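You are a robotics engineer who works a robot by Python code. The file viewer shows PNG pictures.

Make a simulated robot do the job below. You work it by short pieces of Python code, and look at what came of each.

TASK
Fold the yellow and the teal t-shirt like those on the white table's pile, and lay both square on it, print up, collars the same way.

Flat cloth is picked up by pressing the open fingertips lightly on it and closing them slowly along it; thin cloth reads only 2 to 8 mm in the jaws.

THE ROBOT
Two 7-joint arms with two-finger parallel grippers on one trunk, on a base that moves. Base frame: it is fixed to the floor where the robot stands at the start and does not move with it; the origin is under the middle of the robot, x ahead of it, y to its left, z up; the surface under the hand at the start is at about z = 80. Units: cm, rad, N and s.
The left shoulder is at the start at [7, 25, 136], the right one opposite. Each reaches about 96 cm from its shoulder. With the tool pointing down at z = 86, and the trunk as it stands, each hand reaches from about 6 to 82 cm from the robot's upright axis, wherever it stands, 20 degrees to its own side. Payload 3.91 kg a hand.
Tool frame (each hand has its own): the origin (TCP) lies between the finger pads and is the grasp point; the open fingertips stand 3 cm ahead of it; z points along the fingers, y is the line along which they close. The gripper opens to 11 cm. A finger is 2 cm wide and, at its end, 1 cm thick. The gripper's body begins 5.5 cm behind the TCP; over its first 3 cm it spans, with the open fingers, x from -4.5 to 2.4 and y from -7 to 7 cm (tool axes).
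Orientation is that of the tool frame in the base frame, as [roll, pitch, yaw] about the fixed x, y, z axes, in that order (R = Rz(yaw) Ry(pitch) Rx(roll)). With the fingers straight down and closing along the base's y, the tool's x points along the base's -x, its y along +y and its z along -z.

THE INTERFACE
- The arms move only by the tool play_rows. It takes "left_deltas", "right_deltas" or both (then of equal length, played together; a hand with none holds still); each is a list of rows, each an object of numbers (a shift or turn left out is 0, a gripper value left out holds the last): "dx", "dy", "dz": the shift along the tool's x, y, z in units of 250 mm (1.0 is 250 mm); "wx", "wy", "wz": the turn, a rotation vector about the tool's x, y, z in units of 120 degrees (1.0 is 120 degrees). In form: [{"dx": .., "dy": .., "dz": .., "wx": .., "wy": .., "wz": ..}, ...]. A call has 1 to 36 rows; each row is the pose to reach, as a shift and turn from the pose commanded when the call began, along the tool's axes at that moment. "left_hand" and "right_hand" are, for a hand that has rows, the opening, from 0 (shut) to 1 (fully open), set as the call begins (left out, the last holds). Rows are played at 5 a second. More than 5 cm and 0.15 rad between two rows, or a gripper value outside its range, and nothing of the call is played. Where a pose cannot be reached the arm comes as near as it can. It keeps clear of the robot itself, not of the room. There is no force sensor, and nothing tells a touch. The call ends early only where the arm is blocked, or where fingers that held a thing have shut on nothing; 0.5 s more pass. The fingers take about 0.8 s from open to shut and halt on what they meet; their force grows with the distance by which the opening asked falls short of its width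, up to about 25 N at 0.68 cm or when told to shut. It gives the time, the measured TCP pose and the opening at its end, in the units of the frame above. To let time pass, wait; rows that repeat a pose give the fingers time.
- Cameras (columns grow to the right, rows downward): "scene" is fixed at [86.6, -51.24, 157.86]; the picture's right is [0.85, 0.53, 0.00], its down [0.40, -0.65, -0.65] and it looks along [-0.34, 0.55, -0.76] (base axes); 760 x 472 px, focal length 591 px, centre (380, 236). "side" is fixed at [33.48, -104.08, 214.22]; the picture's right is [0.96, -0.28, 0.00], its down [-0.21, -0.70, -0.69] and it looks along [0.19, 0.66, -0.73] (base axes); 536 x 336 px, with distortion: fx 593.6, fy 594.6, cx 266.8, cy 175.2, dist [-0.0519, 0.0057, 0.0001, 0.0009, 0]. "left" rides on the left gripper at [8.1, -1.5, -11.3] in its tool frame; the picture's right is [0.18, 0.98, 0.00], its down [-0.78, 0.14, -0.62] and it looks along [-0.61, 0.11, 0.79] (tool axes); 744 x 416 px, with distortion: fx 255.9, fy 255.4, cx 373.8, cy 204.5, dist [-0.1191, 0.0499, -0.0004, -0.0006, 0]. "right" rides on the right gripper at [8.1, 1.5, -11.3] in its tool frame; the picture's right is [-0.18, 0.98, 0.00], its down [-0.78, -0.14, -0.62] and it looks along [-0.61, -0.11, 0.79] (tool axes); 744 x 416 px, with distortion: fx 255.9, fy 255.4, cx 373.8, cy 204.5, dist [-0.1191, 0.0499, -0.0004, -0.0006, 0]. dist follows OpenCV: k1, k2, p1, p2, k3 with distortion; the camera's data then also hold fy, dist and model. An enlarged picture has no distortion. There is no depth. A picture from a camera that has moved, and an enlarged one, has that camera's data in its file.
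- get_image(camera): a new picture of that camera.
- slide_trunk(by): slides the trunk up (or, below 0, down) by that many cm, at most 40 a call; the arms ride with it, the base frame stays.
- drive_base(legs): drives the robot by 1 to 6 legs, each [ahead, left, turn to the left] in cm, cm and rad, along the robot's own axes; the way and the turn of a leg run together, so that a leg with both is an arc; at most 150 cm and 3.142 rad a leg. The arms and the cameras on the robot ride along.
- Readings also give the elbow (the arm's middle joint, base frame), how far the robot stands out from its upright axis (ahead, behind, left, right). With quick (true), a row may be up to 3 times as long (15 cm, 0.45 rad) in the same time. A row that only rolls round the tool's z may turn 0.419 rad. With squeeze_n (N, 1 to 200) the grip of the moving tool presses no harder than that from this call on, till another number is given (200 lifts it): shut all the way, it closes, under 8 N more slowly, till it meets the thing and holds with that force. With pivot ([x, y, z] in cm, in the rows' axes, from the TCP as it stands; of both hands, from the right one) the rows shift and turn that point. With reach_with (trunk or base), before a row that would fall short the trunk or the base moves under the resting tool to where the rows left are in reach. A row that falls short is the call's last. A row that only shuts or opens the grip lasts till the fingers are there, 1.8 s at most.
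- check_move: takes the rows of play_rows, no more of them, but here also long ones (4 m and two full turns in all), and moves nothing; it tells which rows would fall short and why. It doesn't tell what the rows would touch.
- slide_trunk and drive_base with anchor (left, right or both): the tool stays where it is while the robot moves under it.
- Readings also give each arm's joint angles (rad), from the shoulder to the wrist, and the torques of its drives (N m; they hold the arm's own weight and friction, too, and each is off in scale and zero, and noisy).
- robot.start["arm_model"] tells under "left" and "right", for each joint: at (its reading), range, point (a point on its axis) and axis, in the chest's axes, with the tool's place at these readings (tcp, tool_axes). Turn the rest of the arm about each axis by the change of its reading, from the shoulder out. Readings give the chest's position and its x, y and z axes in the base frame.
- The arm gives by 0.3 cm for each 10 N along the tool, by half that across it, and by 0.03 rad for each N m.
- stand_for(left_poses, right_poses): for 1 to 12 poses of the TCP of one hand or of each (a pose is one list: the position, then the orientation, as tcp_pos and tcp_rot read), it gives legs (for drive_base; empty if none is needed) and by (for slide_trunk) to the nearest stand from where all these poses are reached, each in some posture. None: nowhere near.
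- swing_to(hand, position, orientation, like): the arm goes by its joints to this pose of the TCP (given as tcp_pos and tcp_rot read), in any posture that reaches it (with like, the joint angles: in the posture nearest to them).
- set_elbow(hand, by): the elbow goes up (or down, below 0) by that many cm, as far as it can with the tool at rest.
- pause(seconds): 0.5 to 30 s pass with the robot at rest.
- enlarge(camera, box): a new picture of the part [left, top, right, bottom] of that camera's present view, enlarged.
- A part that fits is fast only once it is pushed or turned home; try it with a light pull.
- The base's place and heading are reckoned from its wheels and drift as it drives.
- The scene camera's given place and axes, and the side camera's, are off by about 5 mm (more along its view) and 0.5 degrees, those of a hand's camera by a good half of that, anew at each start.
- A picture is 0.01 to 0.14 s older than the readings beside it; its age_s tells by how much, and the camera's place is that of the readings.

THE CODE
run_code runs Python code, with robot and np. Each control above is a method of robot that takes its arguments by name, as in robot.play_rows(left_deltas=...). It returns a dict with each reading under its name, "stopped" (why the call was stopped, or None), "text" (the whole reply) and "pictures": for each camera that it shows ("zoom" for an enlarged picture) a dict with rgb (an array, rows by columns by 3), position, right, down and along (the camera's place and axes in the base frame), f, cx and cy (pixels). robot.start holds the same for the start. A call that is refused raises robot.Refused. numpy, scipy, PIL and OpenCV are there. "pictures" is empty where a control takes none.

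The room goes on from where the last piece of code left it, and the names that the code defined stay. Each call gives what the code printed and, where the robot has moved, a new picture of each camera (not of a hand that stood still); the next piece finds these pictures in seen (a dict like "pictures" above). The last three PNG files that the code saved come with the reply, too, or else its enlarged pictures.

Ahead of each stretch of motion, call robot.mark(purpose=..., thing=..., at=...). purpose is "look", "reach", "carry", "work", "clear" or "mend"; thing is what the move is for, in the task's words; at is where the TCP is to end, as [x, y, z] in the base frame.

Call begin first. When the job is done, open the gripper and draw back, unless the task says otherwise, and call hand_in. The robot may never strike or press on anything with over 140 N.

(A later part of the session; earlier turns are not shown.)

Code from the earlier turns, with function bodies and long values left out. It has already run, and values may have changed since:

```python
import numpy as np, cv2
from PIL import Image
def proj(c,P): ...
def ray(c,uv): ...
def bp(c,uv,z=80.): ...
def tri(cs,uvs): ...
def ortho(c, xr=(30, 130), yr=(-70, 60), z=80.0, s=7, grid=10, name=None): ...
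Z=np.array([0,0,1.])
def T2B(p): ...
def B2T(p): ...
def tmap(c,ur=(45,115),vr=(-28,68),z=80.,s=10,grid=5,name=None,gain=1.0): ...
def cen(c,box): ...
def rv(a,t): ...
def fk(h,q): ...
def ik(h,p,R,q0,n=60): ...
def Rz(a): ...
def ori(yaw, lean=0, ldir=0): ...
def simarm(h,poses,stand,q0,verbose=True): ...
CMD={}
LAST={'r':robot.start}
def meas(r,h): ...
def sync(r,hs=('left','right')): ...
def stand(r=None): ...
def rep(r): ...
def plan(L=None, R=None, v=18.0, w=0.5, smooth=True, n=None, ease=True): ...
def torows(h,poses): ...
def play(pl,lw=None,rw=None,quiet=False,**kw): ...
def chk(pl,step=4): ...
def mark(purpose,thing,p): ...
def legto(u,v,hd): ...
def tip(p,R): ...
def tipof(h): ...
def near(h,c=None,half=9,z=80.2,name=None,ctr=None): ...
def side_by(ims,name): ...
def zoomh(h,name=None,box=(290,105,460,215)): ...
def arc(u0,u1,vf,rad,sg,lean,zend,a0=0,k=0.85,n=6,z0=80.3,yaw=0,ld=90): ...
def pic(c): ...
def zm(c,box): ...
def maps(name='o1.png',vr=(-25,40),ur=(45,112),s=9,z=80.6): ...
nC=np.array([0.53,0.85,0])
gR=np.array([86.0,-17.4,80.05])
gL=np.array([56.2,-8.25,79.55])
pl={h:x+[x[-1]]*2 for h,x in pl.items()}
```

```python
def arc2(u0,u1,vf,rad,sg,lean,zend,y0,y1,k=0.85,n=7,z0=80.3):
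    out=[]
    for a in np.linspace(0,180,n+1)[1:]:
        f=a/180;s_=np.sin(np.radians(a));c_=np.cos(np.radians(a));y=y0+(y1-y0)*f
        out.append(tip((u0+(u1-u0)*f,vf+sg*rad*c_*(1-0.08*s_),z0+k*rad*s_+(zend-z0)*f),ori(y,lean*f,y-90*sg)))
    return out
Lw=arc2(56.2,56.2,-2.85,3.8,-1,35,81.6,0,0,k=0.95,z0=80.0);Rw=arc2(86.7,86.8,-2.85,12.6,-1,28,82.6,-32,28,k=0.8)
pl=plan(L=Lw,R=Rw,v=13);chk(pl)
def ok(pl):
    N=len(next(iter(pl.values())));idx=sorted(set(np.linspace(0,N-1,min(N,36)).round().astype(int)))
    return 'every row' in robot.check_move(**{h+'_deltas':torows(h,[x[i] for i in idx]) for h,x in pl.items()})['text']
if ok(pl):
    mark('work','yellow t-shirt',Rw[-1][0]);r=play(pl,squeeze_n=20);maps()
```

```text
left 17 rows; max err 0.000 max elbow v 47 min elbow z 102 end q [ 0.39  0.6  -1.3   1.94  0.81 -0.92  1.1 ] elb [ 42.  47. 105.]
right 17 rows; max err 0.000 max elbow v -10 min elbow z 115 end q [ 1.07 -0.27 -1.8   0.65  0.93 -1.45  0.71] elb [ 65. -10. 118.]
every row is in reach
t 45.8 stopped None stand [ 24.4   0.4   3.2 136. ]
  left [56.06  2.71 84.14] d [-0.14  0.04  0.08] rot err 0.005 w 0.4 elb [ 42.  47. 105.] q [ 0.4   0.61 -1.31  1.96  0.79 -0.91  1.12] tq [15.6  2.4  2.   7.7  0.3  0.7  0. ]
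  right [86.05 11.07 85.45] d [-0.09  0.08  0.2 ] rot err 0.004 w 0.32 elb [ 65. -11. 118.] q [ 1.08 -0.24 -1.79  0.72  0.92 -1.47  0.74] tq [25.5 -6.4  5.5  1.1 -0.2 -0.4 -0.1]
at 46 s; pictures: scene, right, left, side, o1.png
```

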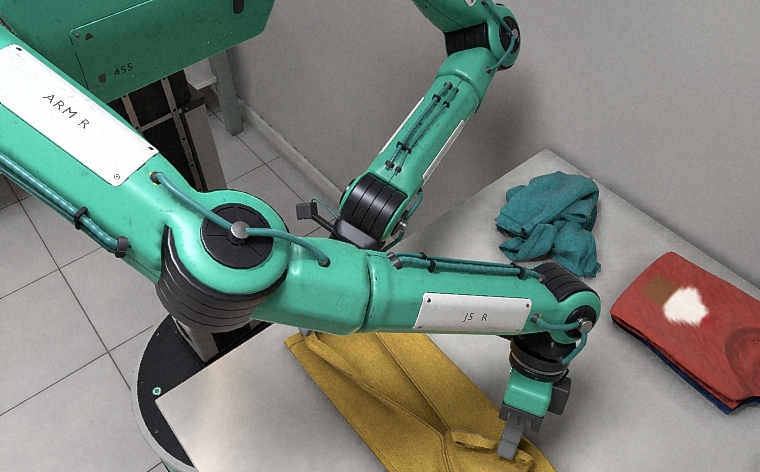

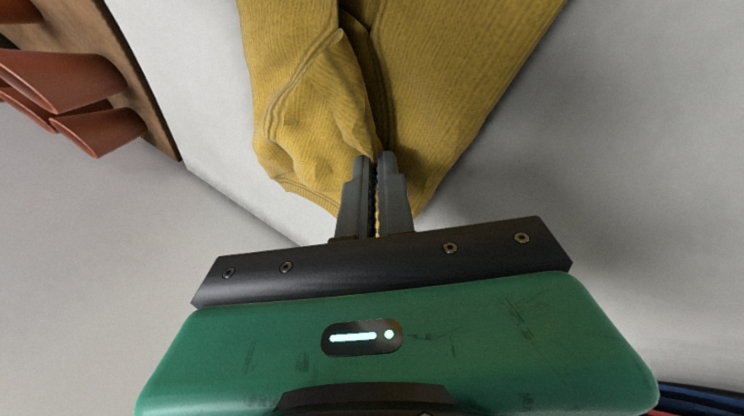

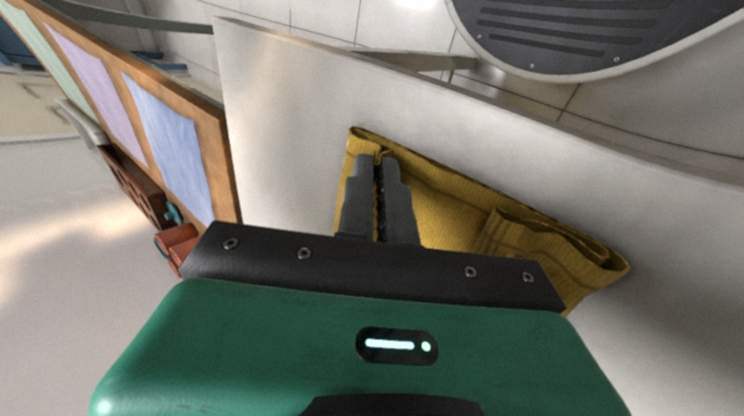

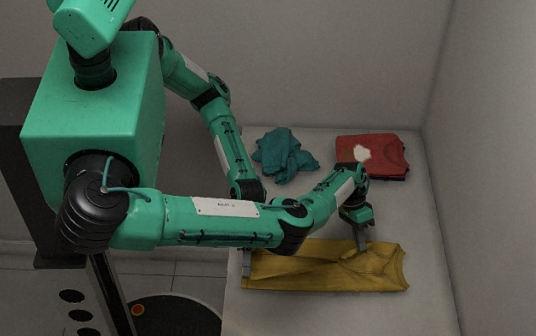

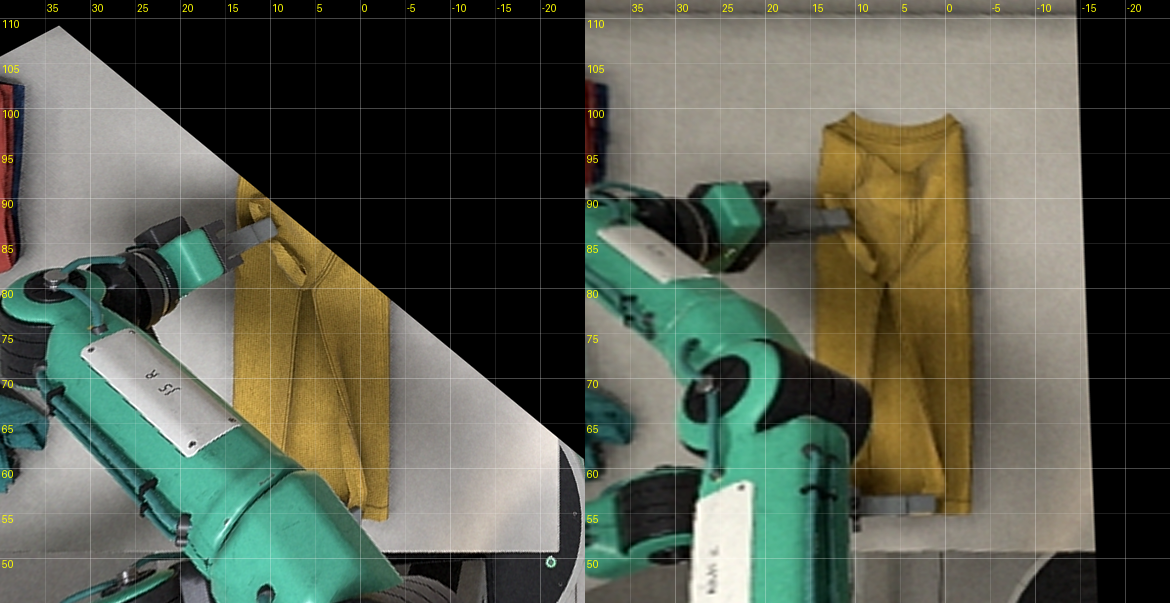

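```python
Rw=[tip((86.8,5.8,86.0),ori(25,22,115)),tip((86.8,5.0,85.0),ori(25,25,115)),tip((86.8,7.4,82.6),ori(28,32,118))]
Lw=[tip((56.2,0.0,82.4),ori(0,35,90)),tip((56.2,-0.2,82.2),ori(0,35,90)),tip((56.2,0.5,81.6),ori(0,35,90))]
pl=plan(L=Lw,R=Rw,v=9)
if ok(pl):
    mark('work','yellow t-shirt',Rw[-1][0]);r=play(pl);maps()
```

```text
t 48.1 stopped None stand [ 24.4   0.4   3.2 136. ]
  left [56.1   2.29 84.17] d [-0.1   0.07  0.11] rot err 0.005 w 0.4 elb [ 42.  47. 105.] q [ 0.4   0.6  -1.31  1.96  0.78 -0.92  1.12] tq [16.9  2.5  3.   7.5  0.2  0.7  0.2]
  right [85.93  8.86 85.29] d [-0.13  0.05  0.15] rot err 0.005 w 0.32 elb [ 66. -12. 118.] q [ 1.09 -0.2  -1.83  0.78  0.89 -1.51  0.78] tq [25.8 -5.4  5.6  1.5 -0.3 -0.3 -0. ]
at 48 s; pictures: scene, right, left, side, o1.png
```

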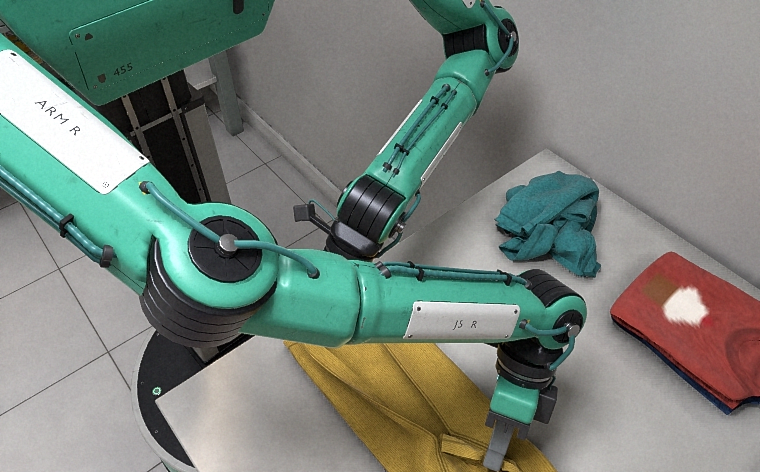

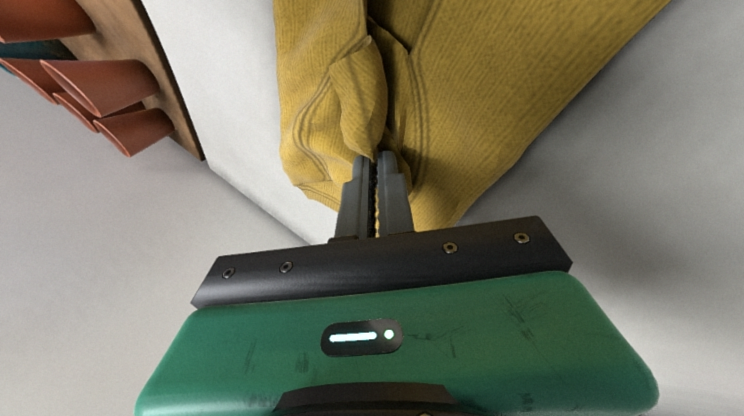

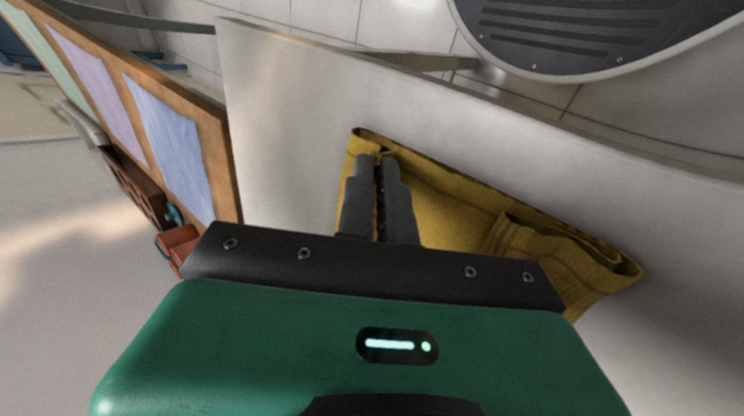

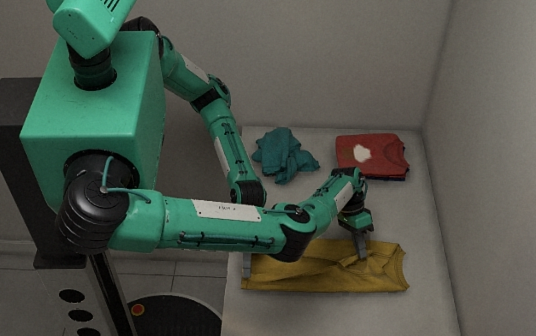

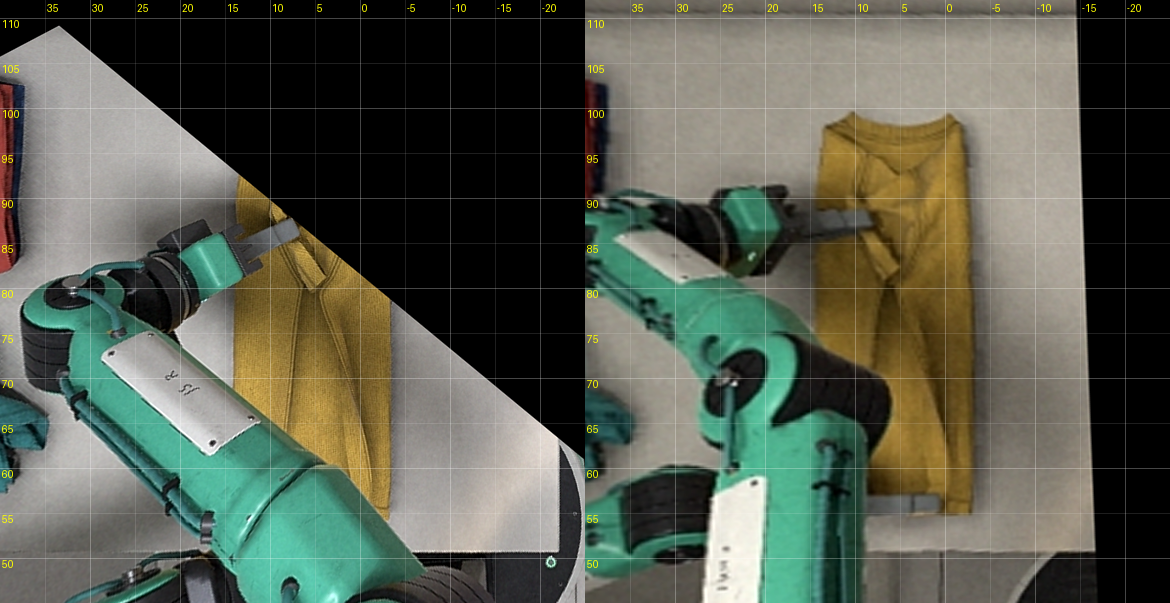

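```python
mark('work','yellow t-shirt',(86,10.7,85.3))
r=play(plan(L=[tip((56.2,0.8,81.6),ori(0,35,90))],R=[tip((86.6,9.4,82.5),ori(28,30,118))],n=2),quiet=True)
mark('clear','yellow t-shirt',(86,6,94))
pl=plan(L=[tip((56.2,1.6,81.8),ori(0,35,90)),tip((56.2,4.8,82.2),ori(0,33,90)),tip((57,10,86),ori(0,22,90)),tip((62,19,92),ori(0,5,90))],
        R=[tip((86.3,10.1,82.6),ori(28,30,118)),tip((85.2,12.6,82.9),ori(28,25,125)),tip((84,11.5,87),ori(20,15,140)),tip((82,0,92),ori(5,5,160))],v=11)
pl={h:[CMD[h]]+x for h,x in pl.items()}
if ok(pl):
    r=play(pl,lw=2.0,rw=2.0);maps()
else:chk(pl)
```

```text
t 53.3 stopped None stand [ 24.4   0.3   3.2 136. ]
  left [61.89 19.3  95.06] d [-0.11  0.04  0.07] rot err 0.008 w 1.99 elb [ 46.  55. 115.] q [ 0.69  0.83 -1.25  2.18  0.93 -1.51  1.19] tq [20.6  5.8  4.6  5.9 -0.   0.   0. ]
  right [81.65  0.26 95.17] d [-0.11  0.17  0.18] rot err 0.006 w 2.03 elb [ 68. -34. 120.] q [ 1.13  0.34 -1.54  1.56  1.06 -1.45  1.22] tq [25.1 -0.7  9.1  3.  -0.  -0.1  0. ]
at 53 s; pictures: scene, right, left, side, o1.png
```

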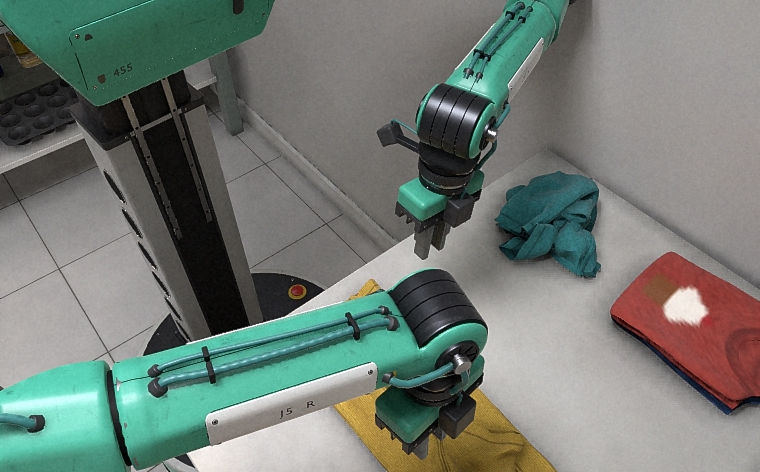

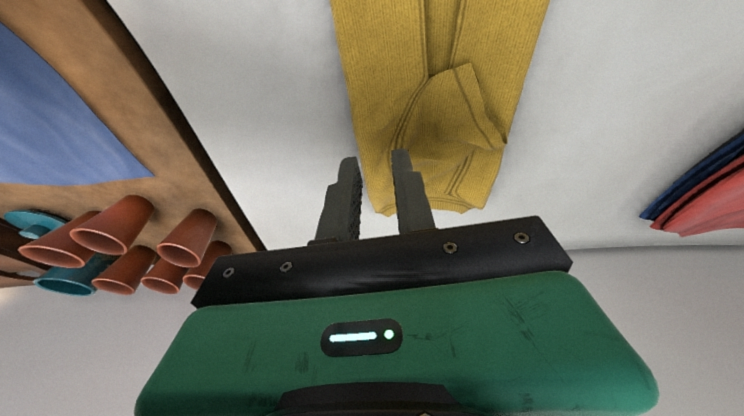

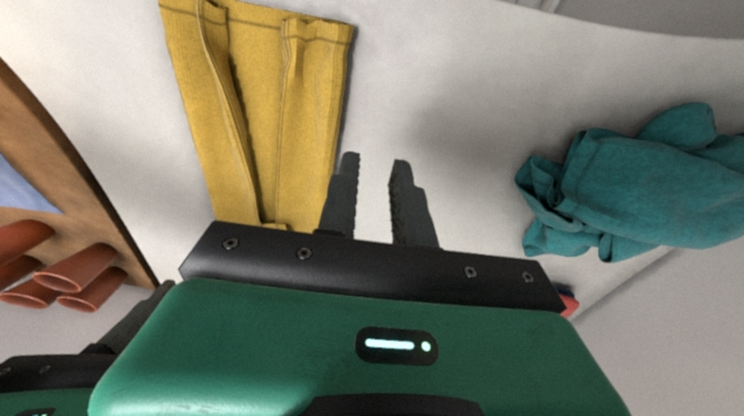

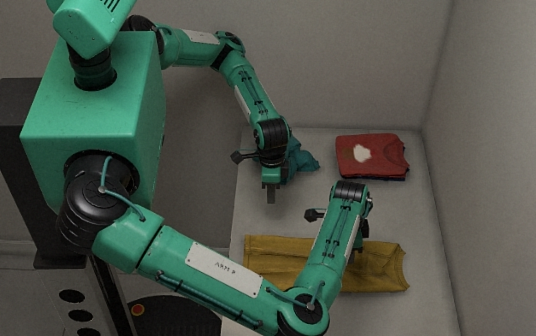

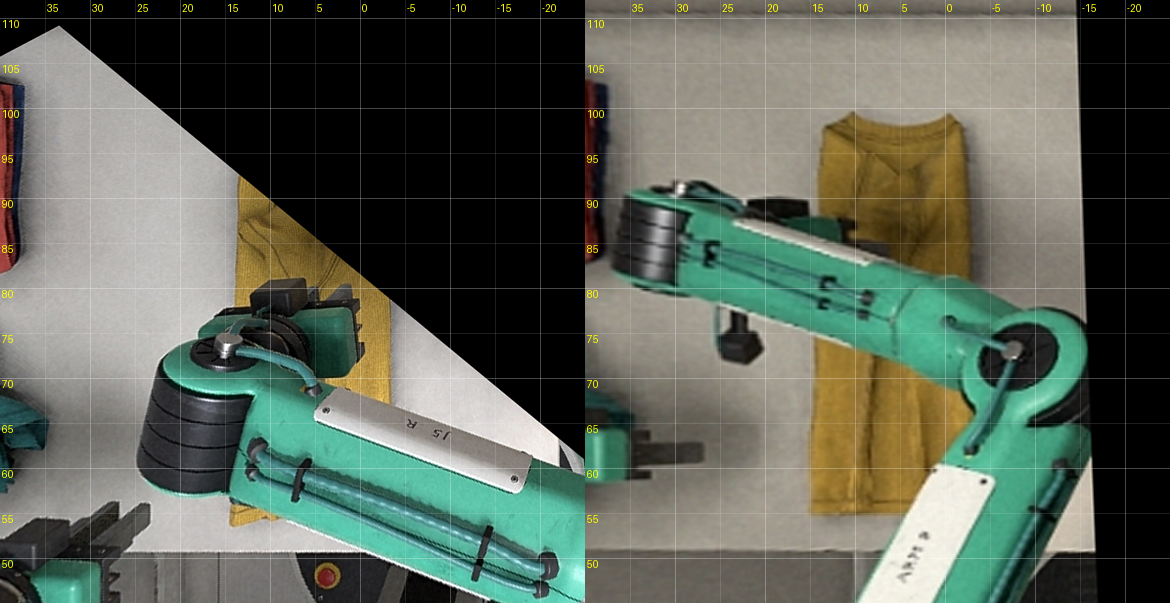

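```python
S4=seen
side_by([Image.fromarray(zm('left',(150,0,370,230))['rgb']).crop((150,0,600,417)),Image.fromarray(zm('right',(330,20,550,230))['rgb']).crop((130,0,620,417))],'o1.png')
side_by([tmap(S4['left'],ur=(50,84),vr=(-8,22),z=80.6,s=18,grid=2),tmap(S4['right'],ur=(70,104),vr=(-8,22),z=80.6,s=18,grid=2)],'o2.png')
Image.fromarray(np.clip(zm('side',(340,225,420,300))['rgb']*1.6,0,255).astype(np.uint8)).save('o3.png')
```

```text
at 53 s; pictures: o1.png, o2.png, o3.png
```

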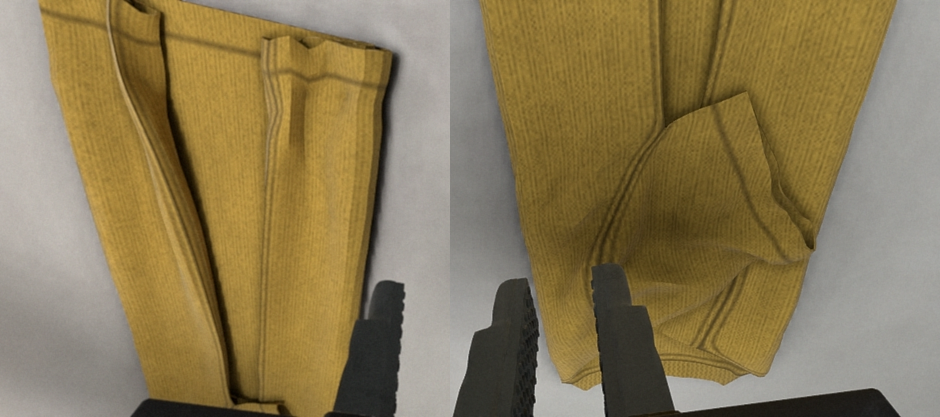

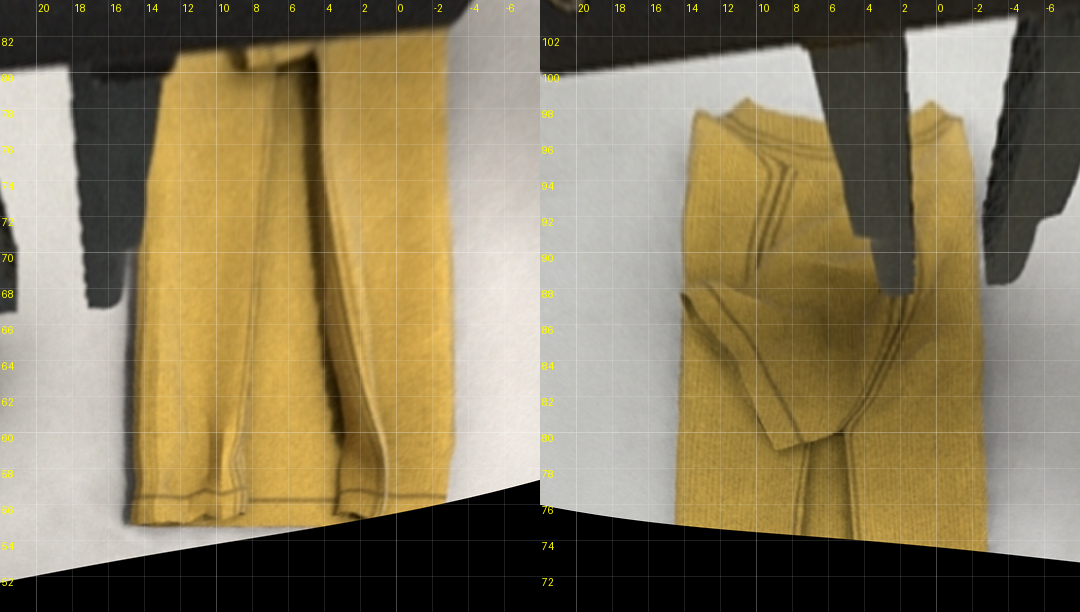

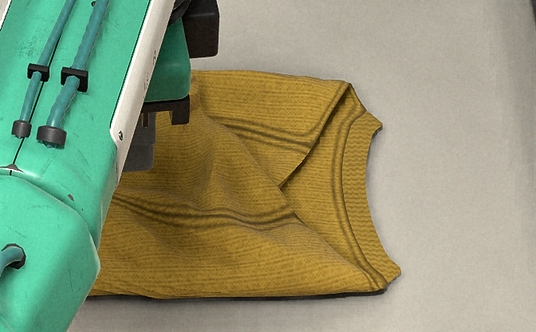

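```python
def ori2(yaw,out,sg,back):
    # lean 'out' toward sg*v first, then 'back' toward -u (table frame)
    return rv(np.cross(Z,[-1.,0,0]),np.radians(back))@ori(yaw,out,90*sg)
def cross(v,yaw,sg,out=12,u0=95.0,u1=58.2,lean=38,k=0.78,n=8,zend=82.4):
    W=[];uc=(u0+u1)/2;rad=(u0-u1)/2
    for a in np.linspace(0,180,n+1)[1:]:
        f=a/180;s_=np.sin(np.radians(a));c_=np.cos(np.radians(a))
        W.append(tip((uc+rad*c_*(1-0.1*s_),v,80.4+k*rad*s_+(zend-80.4)*f),ori2(yaw,out,sg,lean*f)))
    return W
Lp=[tip((80,18,90),ori2(-45,8,1,0)),tip((96.5,12.8,83),ori2(-90,12,1,0))];Rp=[tip((88,-1,89),ori2(45,8,-1,0)),tip((96.5,-0.4,83),ori2(90,12,-1,0))]
pl=plan(L=Lp+cross(12.8,-90,1),R=Rp+cross(-0.4,90,-1),v=20)
chk(pl)
for st in [stand(),(24,-5,3,136),(24,-6,8,134),(22,-7,5,132)]:
    for h in pl:
        o=simarm(h,pl[h],st,np.array(LAST['r'][h+'_joint angles']),False)
        print(np.round(st),h,'err %.3f'%max(a[1] for a in o),'max elb v %.0f'%max(a[2][3][1] for a in o[4:]),np.round(o[-1][2][3]),np.round(o[-1][0],2))
# chest shape from the side picture
print([np.round(B2T(bp(seen['side'],[uv],z))[0]).tolist() for uv,z in (([150,222],110),([150,222],105),([150,222],115))])
print(tri([seen['scene'],seen['side']],[[93,107],[133,224]]))
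```

```text
left 31 rows; max err 0.000 max elbow v 55 min elbow z 109 end q [ 0.48  0.77 -1.68  2.14 -0.28 -1.15  0.09] elb [ 42.  53. 109.]
right 31 rows; max err 0.000 max elbow v -24 min elbow z 109 end q [ 0.78  0.44 -2.04  2.05 -0.16 -1.45  0.47] elb [ 59. -38. 109.]
every row is in reach
[ 24.   0.   3. 136.] left err 0.000 max elb v 54 [ 42.  53. 109.] [ 0.48  0.77 -1.68  2.14 -0.28 -1.15  0.09]
[ 24.   0.   3. 136.] right err 0.000 max elb v -24 [ 59. -38. 109.] [ 0.78  0.44 -2.04  2.05 -0.16 -1.45  0.47]
[ 24  -5   3 136] left err 0.000 max elb v 52 [ 37.  51. 112.] [ 0.38  0.92 -1.55  2.16 -0.29 -1.01  0.04]
[ 24  -5   3 136] right err 0.000 max elb v -23 [ 61. -37. 109.] [ 0.84  0.27 -2.08  1.97 -0.06 -1.49  0.53]
[ 24  -6   8 134] left err 0.000 max elb v 52 [ 34.  51. 110.] [ 0.45  0.9  -1.55  2.18 -0.19 -0.99 -0.07]
[ 24  -6   8 134] right err 0.000 max elb v -28 [ 64. -35. 108.] [ 0.86  0.29 -2.07  2.03 -0.03 -1.58  0.59]
[ 22  -7   5 132] left err 0.000 max elb v 52 [ 34.  51. 110.] [ 0.44  0.97 -1.49  2.23 -0.14 -0.99 -0.07]
[ 22  -7   5 132] right err 0.000 max elb v -23 [ 62. -37. 108.] [ 0.93  0.25 -2.04  2.02  0.05 -1.55  0.54]
[[36.0, -5.0, 110.0], [34.0, -1.0, 105.0], [37.0, -9.0, 115.0]]
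(array([ 28.60928616, -20.80121347, 115.51817574]), [3.2121990632859467, 1.7502544542938683])
at 53 s; pictures: scene, side
```

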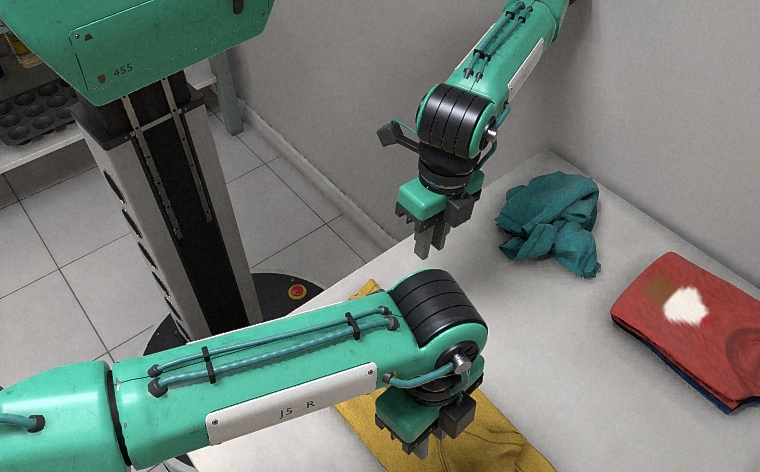

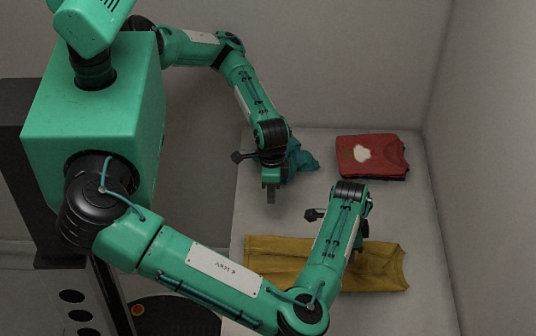

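```python
print(LAST['r']['stands out'])
Lp=[tip((82,17,89),ori2(-50,7,1,0)),tip((96.8,13.0,83.2),ori2(-90,10,1,0))];Rp=[tip((89,-1.5,89),ori2(50,9,-1,0)),tip((96.8,-0.3,83.2),ori2(90,13,-1,0))]
pl=plan(L=Lp,R=Rp,v=22,w=0.65);chk(pl)
if ok(pl):
    mark('reach','yellow t-shirt',Lp[-1][0]);r=play(pl,lw=3.8,rw=3.8)
    side_by([near('left',z=80.6),near('right',z=80.6)],'o1.png')
```

```text
[62.0, 29.0, 61.0, 44.0]
left 15 rows; max err 0.000 max elbow v 55 min elbow z 114 end q [ 1.06  0.11 -1.34  0.6   1.31 -1.18 -1.18] elb [ 65.  30. 117.]
right 15 rows; max err 0.000 max elbow v -24 min elbow z 118 end q [ 1.1   0.1  -1.5   0.65  1.46 -1.09 -1.01] elb [ 68. -24. 118.]
every row is in reach
t 57.6 stopped None stand [ 24.6   0.3   3.2 136. ]
  left [96.71 13.46 86.22] d [-0.09 -0.06  0.07] rot err 0.004 w 3.8 elb [ 64.  31. 117.] q [ 1.06  0.14 -1.33  0.68  1.28 -1.19 -1.14] tq [41.5 -1.2  2.8  3.9 -0.  -0.  -0. ]
  right [96.79 -0.87 86.38] d [-0.01  0.1   0.26] rot err 0.004 w 3.84 elb [ 68. -26. 118.] q [ 1.1   0.13 -1.49  0.72  1.43 -1.09 -0.96] tq [28.8 -1.1  5.8  2.1  0.2  0.1 -0. ]
at 58 s; pictures: scene, right, left, side, o1.png
```

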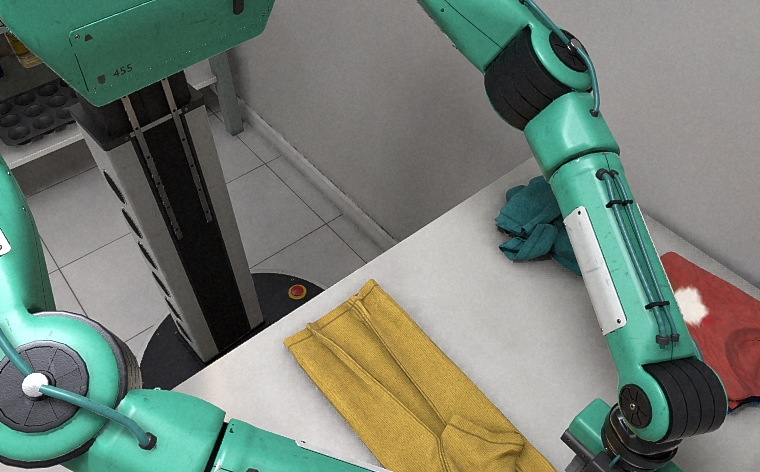

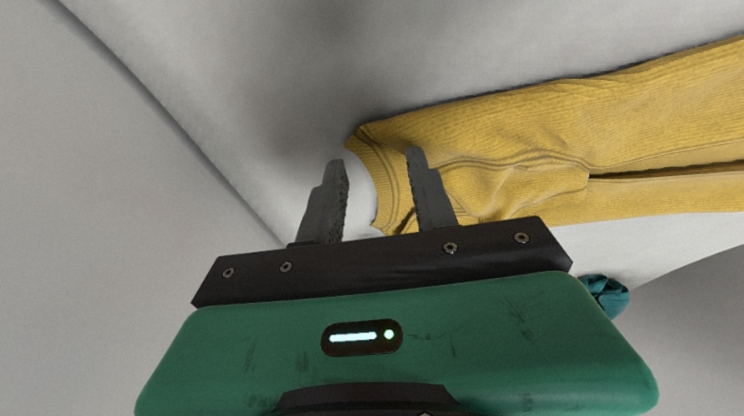

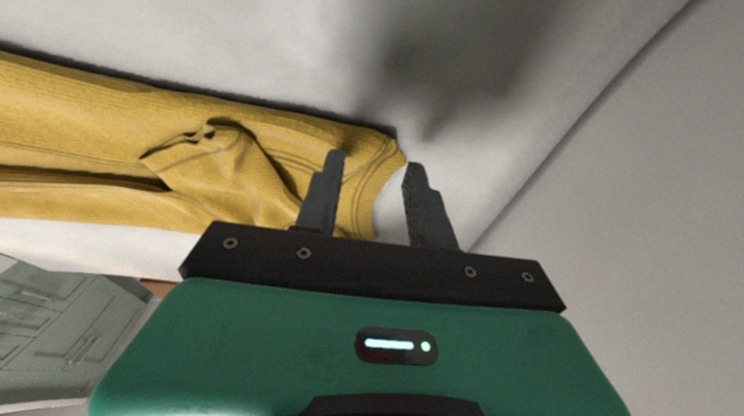

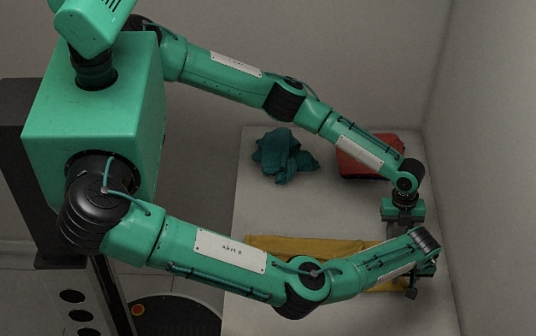

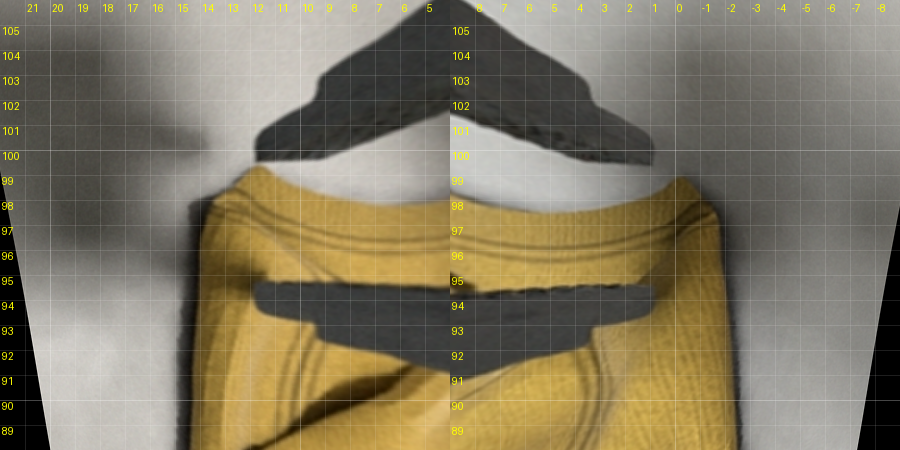

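```python
gL=np.array([97.3,12.85,79.95]);gR=np.array([97.1,-0.3,80.2])
pl=plan(L=[tip(gL,ori2(-90,8,1,-2))],R=[tip(gR,ori2(90,11,-1,-2))],n=5);chk(pl)
if ok(pl):
    mark('reach','yellow t-shirt',gL+3*Z);r=play(pl,lw=4.4,rw=4.4)
    side_by([zoomh('left'),zoomh('right')],'o1.png')
```

```text
left 5 rows; max err 0.003 max elbow v 30 min elbow z 117 end q [ 1.09 -0.14 -1.29  0.08  1.34 -1.14 -1.45] elb [ 65.  20. 118.]
right 5 rows; max err 0.000 max elbow v -19 min elbow z 117 end q [ 1.07 -0.04 -1.46  0.36  1.48 -1.1  -1.16] elb [ 67. -19. 117.]
every row is in reach
t 61.3 stopped None stand [ 24.5   0.2   3.2 135.8]
  left [97.65 13.16 83.05] d [ 0.25 -0.1   0.13] rot err 0.006 w 4.41 elb [ 65.  23. 118.] q [ 1.08 -0.08 -1.33  0.22  1.35 -1.16 -1.37] tq [40.2 -2.9 -2.   1.9  1.   0.2 -0. ]
  right [97.17 -0.79 83.52] d [-0.03  0.09  0.38] rot err 0.002 w 4.45 elb [ 68. -21. 117.] q [ 1.08  0.01 -1.46  0.48  1.45 -1.11 -1.09] tq [26.5 -1.8  3.5  1.4  0.   0.3 -0.1]
at 61 s; pictures: scene, right, left, side, o1.png
```

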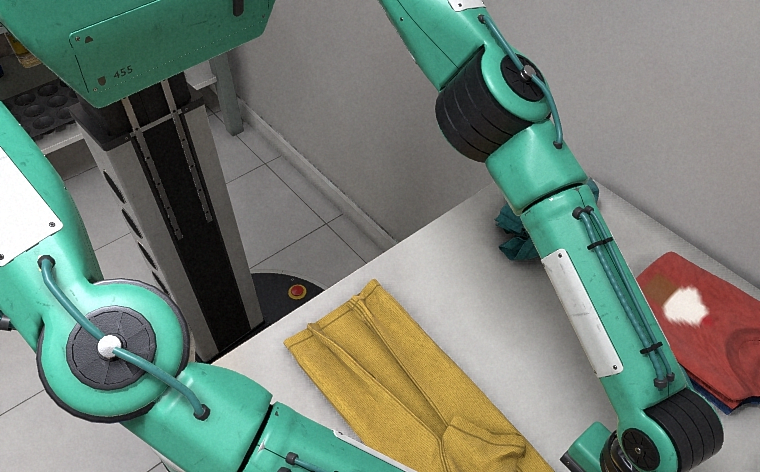

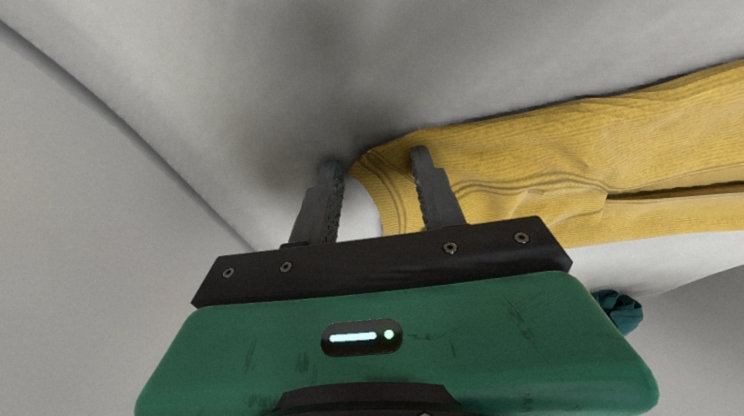

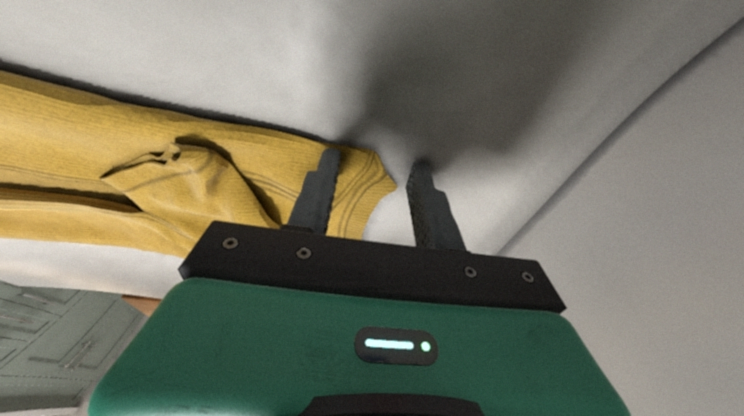

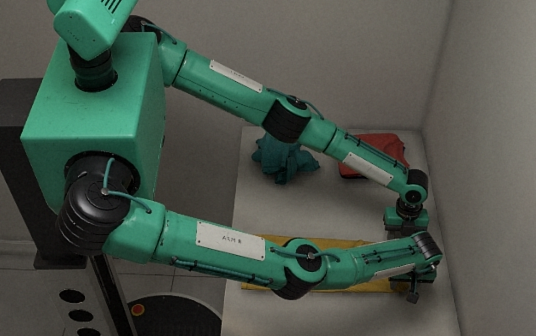

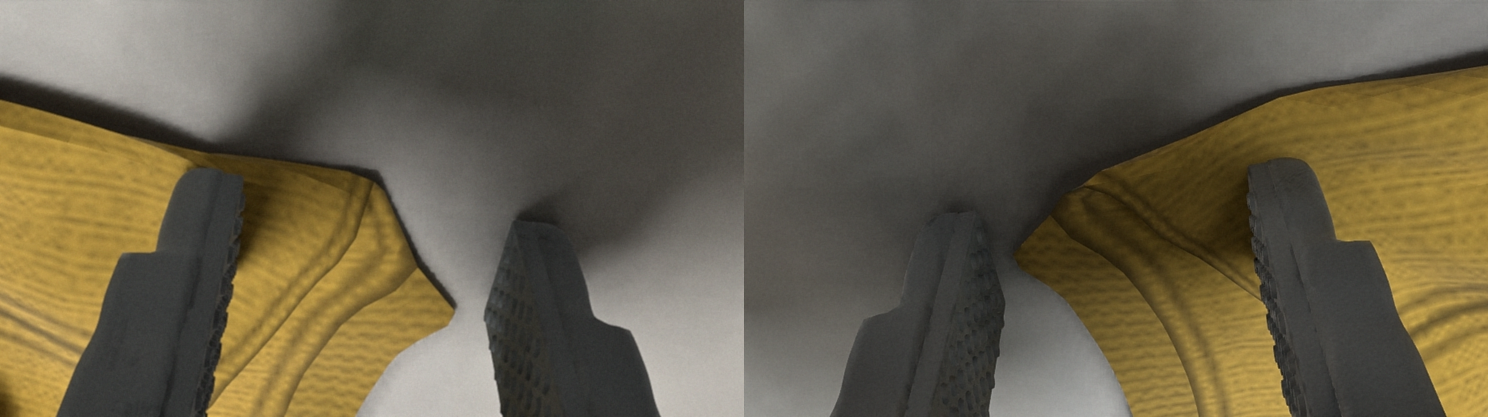

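```python
mark('work','yellow t-shirt',gL+[-1.7,0,3])
pl=plan(L=[tip(gL+[-1.7,-0.1,-0.15],ori2(-90,8,1,-1))],R=[tip(gR+[-1.7,0,-0.05],ori2(90,11,-1,-1))],n=5,ease=False)
pl={h:x+[x[-1]]*3 for h,x in pl.items()}
r=play(pl,lw=0,rw=0,squeeze_n=12)
side_by([zoomh('left'),zoomh('right')],'o1.png')
```

```text
t 63.6 stopped None stand [ 24.4   0.3   3.2 136. ]
  left [95.61 13.09 83.09] d [-0.04 -0.08  0.32] rot err 0.005 w 0.23 elb [ 64.  29. 116.] q [ 1.03  0.09 -1.35  0.57  1.28 -1.17 -1.18] tq [37.4 -1.6  1.6  1.9 -0.2  0.  -0. ]
  right [95.41 -0.73 83.59] d [-0.04  0.14  0.5 ] rot err 0.006 w 0.47 elb [ 67. -24. 117.] q [ 1.06  0.09 -1.49  0.66  1.41 -1.09 -0.98] tq [25.  -0.8  4.3  1.8 -0.   0.2 -0.1]
at 64 s; pictures: scene, right, left, side, o1.png
```

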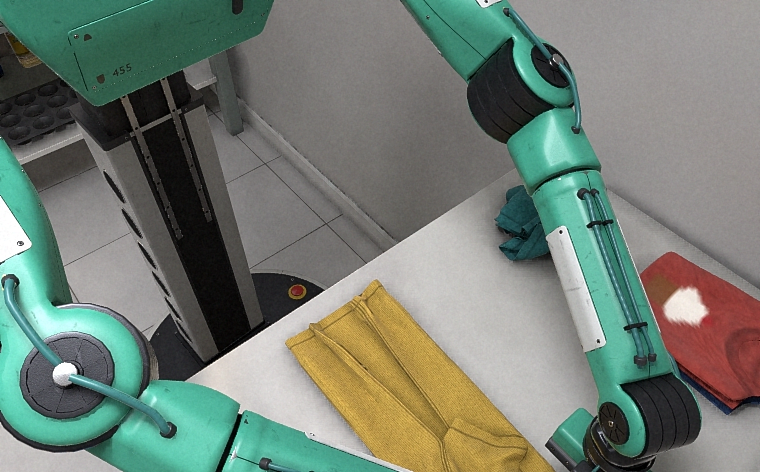

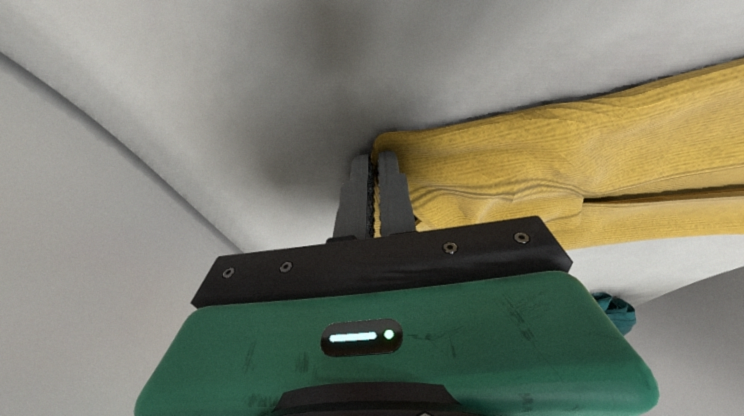

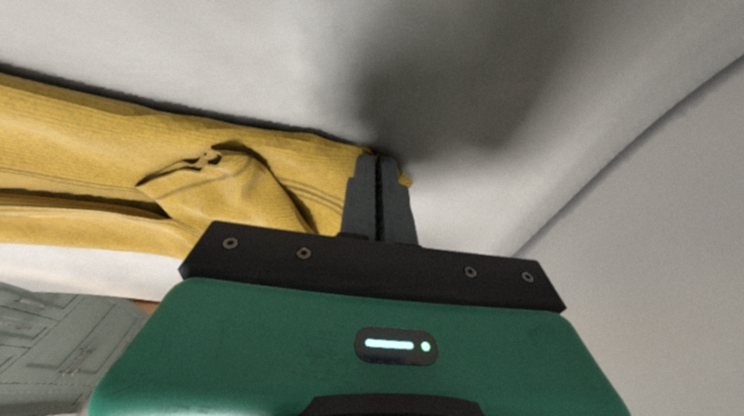

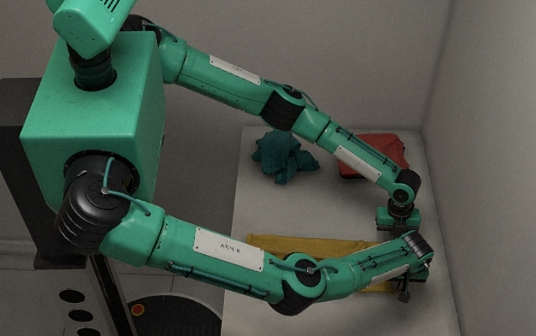

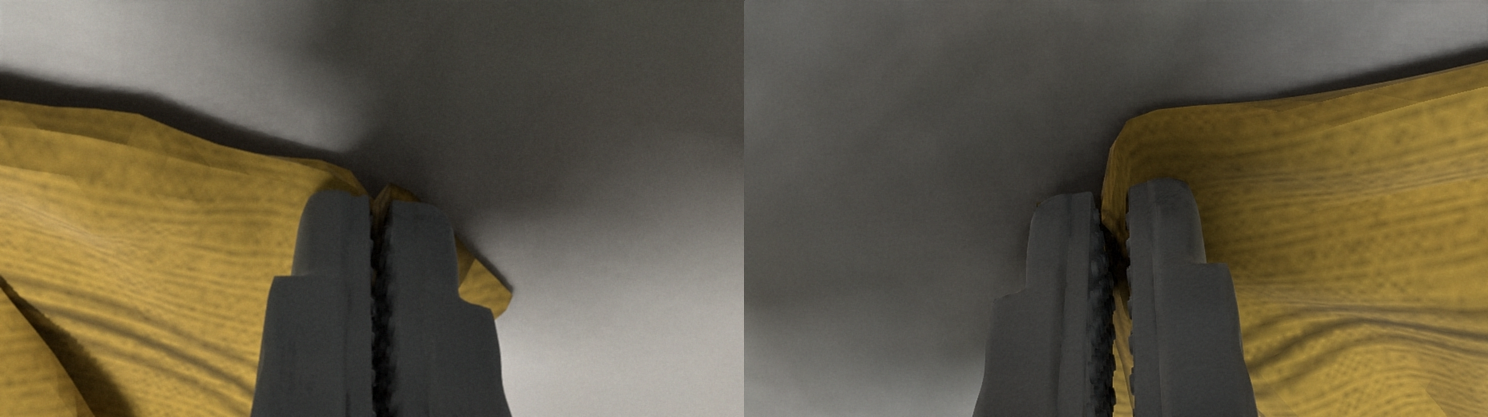

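```python
mark('work','yellow t-shirt',(91,12.8,91))
pl=plan(L=[tip((94.6,12.75,83.5),ori2(-90,8,1,2)),tip((91.0,12.75,88.5),ori2(-90,8,1,7))],R=[tip((94.4,-0.3,83.8),ori2(90,11,-1,2)),tip((90.8,-0.3,88.8),ori2(90,12,-1,7))],v=12)
r=play(pl,squeeze_n=25)
side_by([zoomh('left'),zoomh('right')],'o1.png')
```

```text
t 65.8 stopped None stand [ 24.5   0.3   3.2 136.1]
  left [90.53 13.13 91.55] d [-0.11 -0.04  0.1 ] rot err 0.003 w 0.23 elb [ 62.  41. 118.] q [ 1.06  0.39 -1.41  1.27  1.14 -1.21 -0.76] tq [37.4 -0.3  5.5  3.6 -0.2  0.1 -0. ]
  right [90.35 -0.82 91.94] d [-0.09  0.1   0.23] rot err 0.004 w 0.36 elb [ 68. -35. 121.] q [ 1.15  0.36 -1.58  1.3   1.22 -1.08 -0.54] tq [26.9 -0.1  8.8  2.4  0.   0.2  0. ]
at 66 s; pictures: scene, right, left, side, o1.png
```

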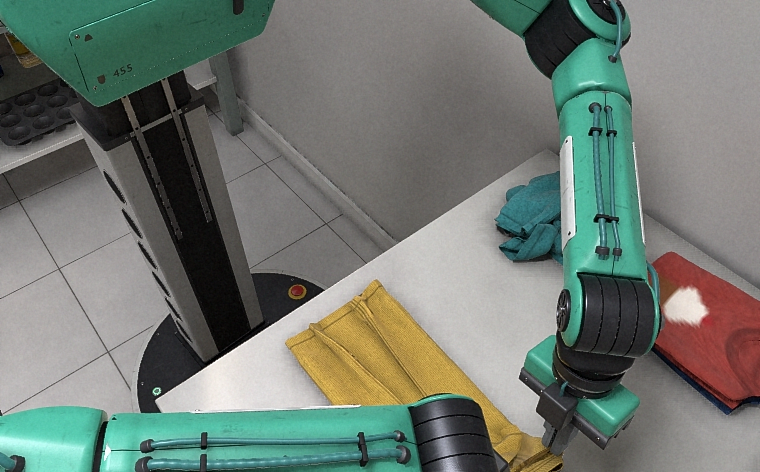

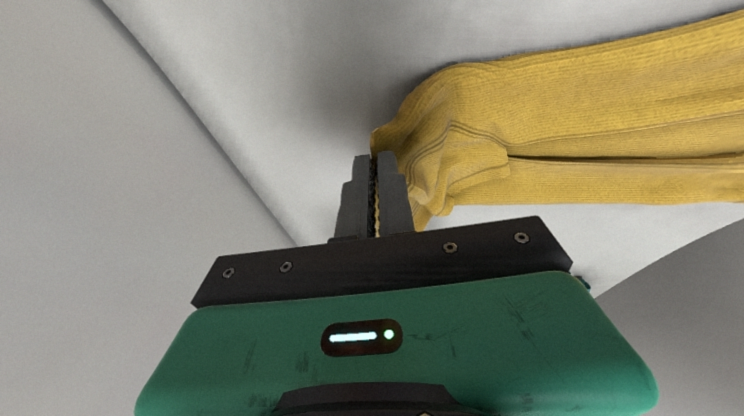

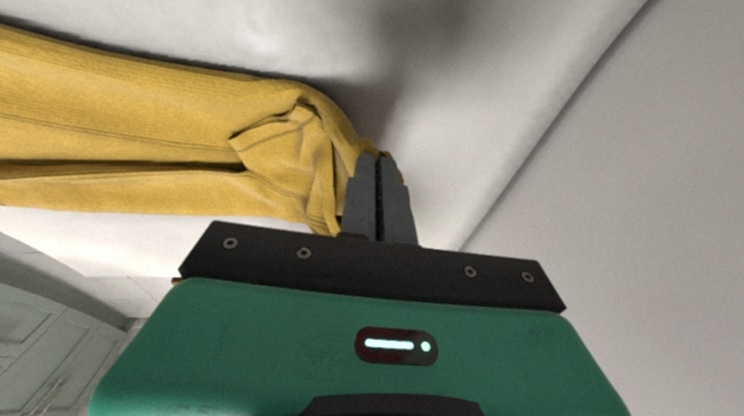

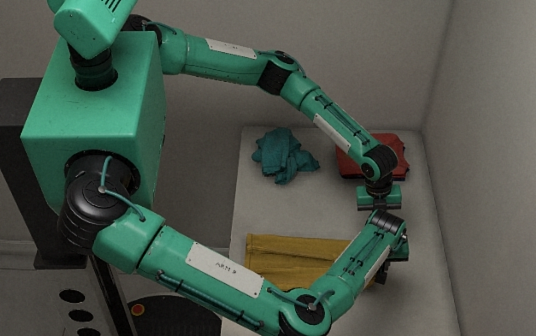

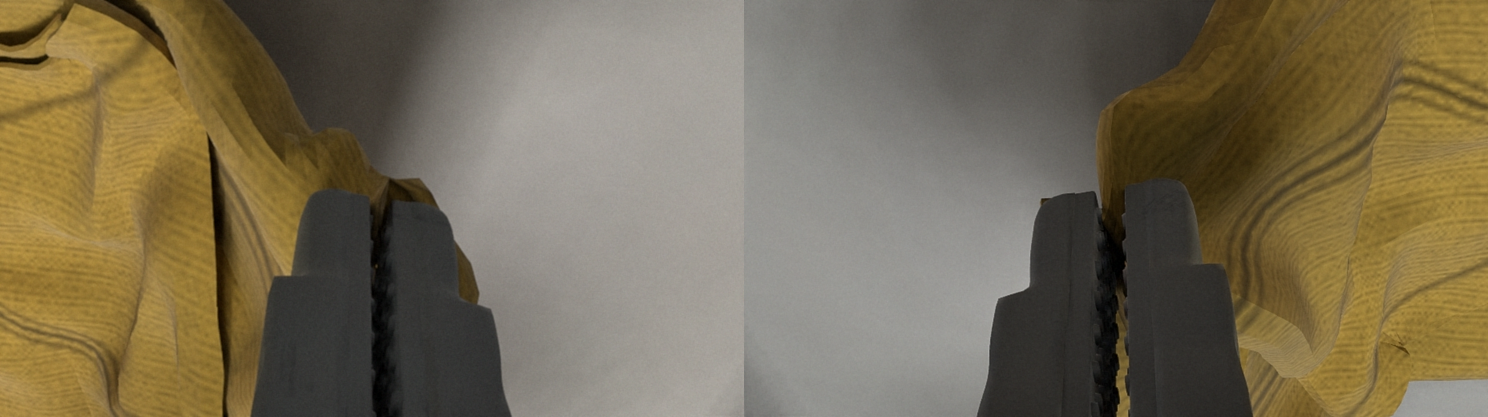

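```python
def both(u,z,back,oL=7,oR=13,vL=12.9,vR=-0.5):return tip((u,vL,z),ori2(-90,oL,1,back)),tip((u,vR,z+0.3),ori2(90,oR,-1,back))
W=[both(84,92,14),both(76,92.5,22),both(68,89.5,30),both(62,85.3,36),both(59,82.6,38)]
pl=plan(L=[w[0] for w in W],R=[w[1] for w in W],v=16);chk(pl)
if ok(pl):
    mark('work','yellow t-shirt',W[-1][0][0]);r=play(pl);print(r['stands out']);maps()
    side_by([zoomh('left',box=(250,60,500,230)),zoomh('right',box=(250,60,500,230))],'o2.png')
```

```text
left 14 rows; max err 0.000 max elbow v 52 min elbow z 109 end q [ 0.55  0.72 -1.75  2.13 -0.25 -1.28  0.13] elb [ 44.  51. 109.]
right 14 rows; max err 0.000 max elbow v -35 min elbow z 109 end q [ 0.72  0.48 -1.96  2.06 -0.19 -1.41  0.39] elb [ 57. -40. 109.]
every row is in reach
t 69.6 stopped None stand [ 24.2   0.3   3.2 136. ]
  left [57.04 13.32 85.05] d [-0.13  0.06  0.1 ] rot err 0.005 w 0.23 elb [ 43.  52. 109.] q [ 0.53  0.73 -1.72  2.14 -0.25 -1.28  0.11] tq [14.9  5.8  2.3  7.9 -0.6 -0.2 -0.1]
  right [57.07 -0.99 85.34] d [-0.13  0.18  0.14] rot err 0.003 w 0.34 elb [ 57. -39. 108.] q [ 0.73  0.47 -1.96  2.07 -0.19 -1.44  0.39] tq [12.8  1.8  4.4  6.8 -0.6 -0.2  0. ]
[39.0, 29.0, 57.0, 49.0]
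at 71 s; pictures: scene, right, left, side, o1.png, o2.png
```

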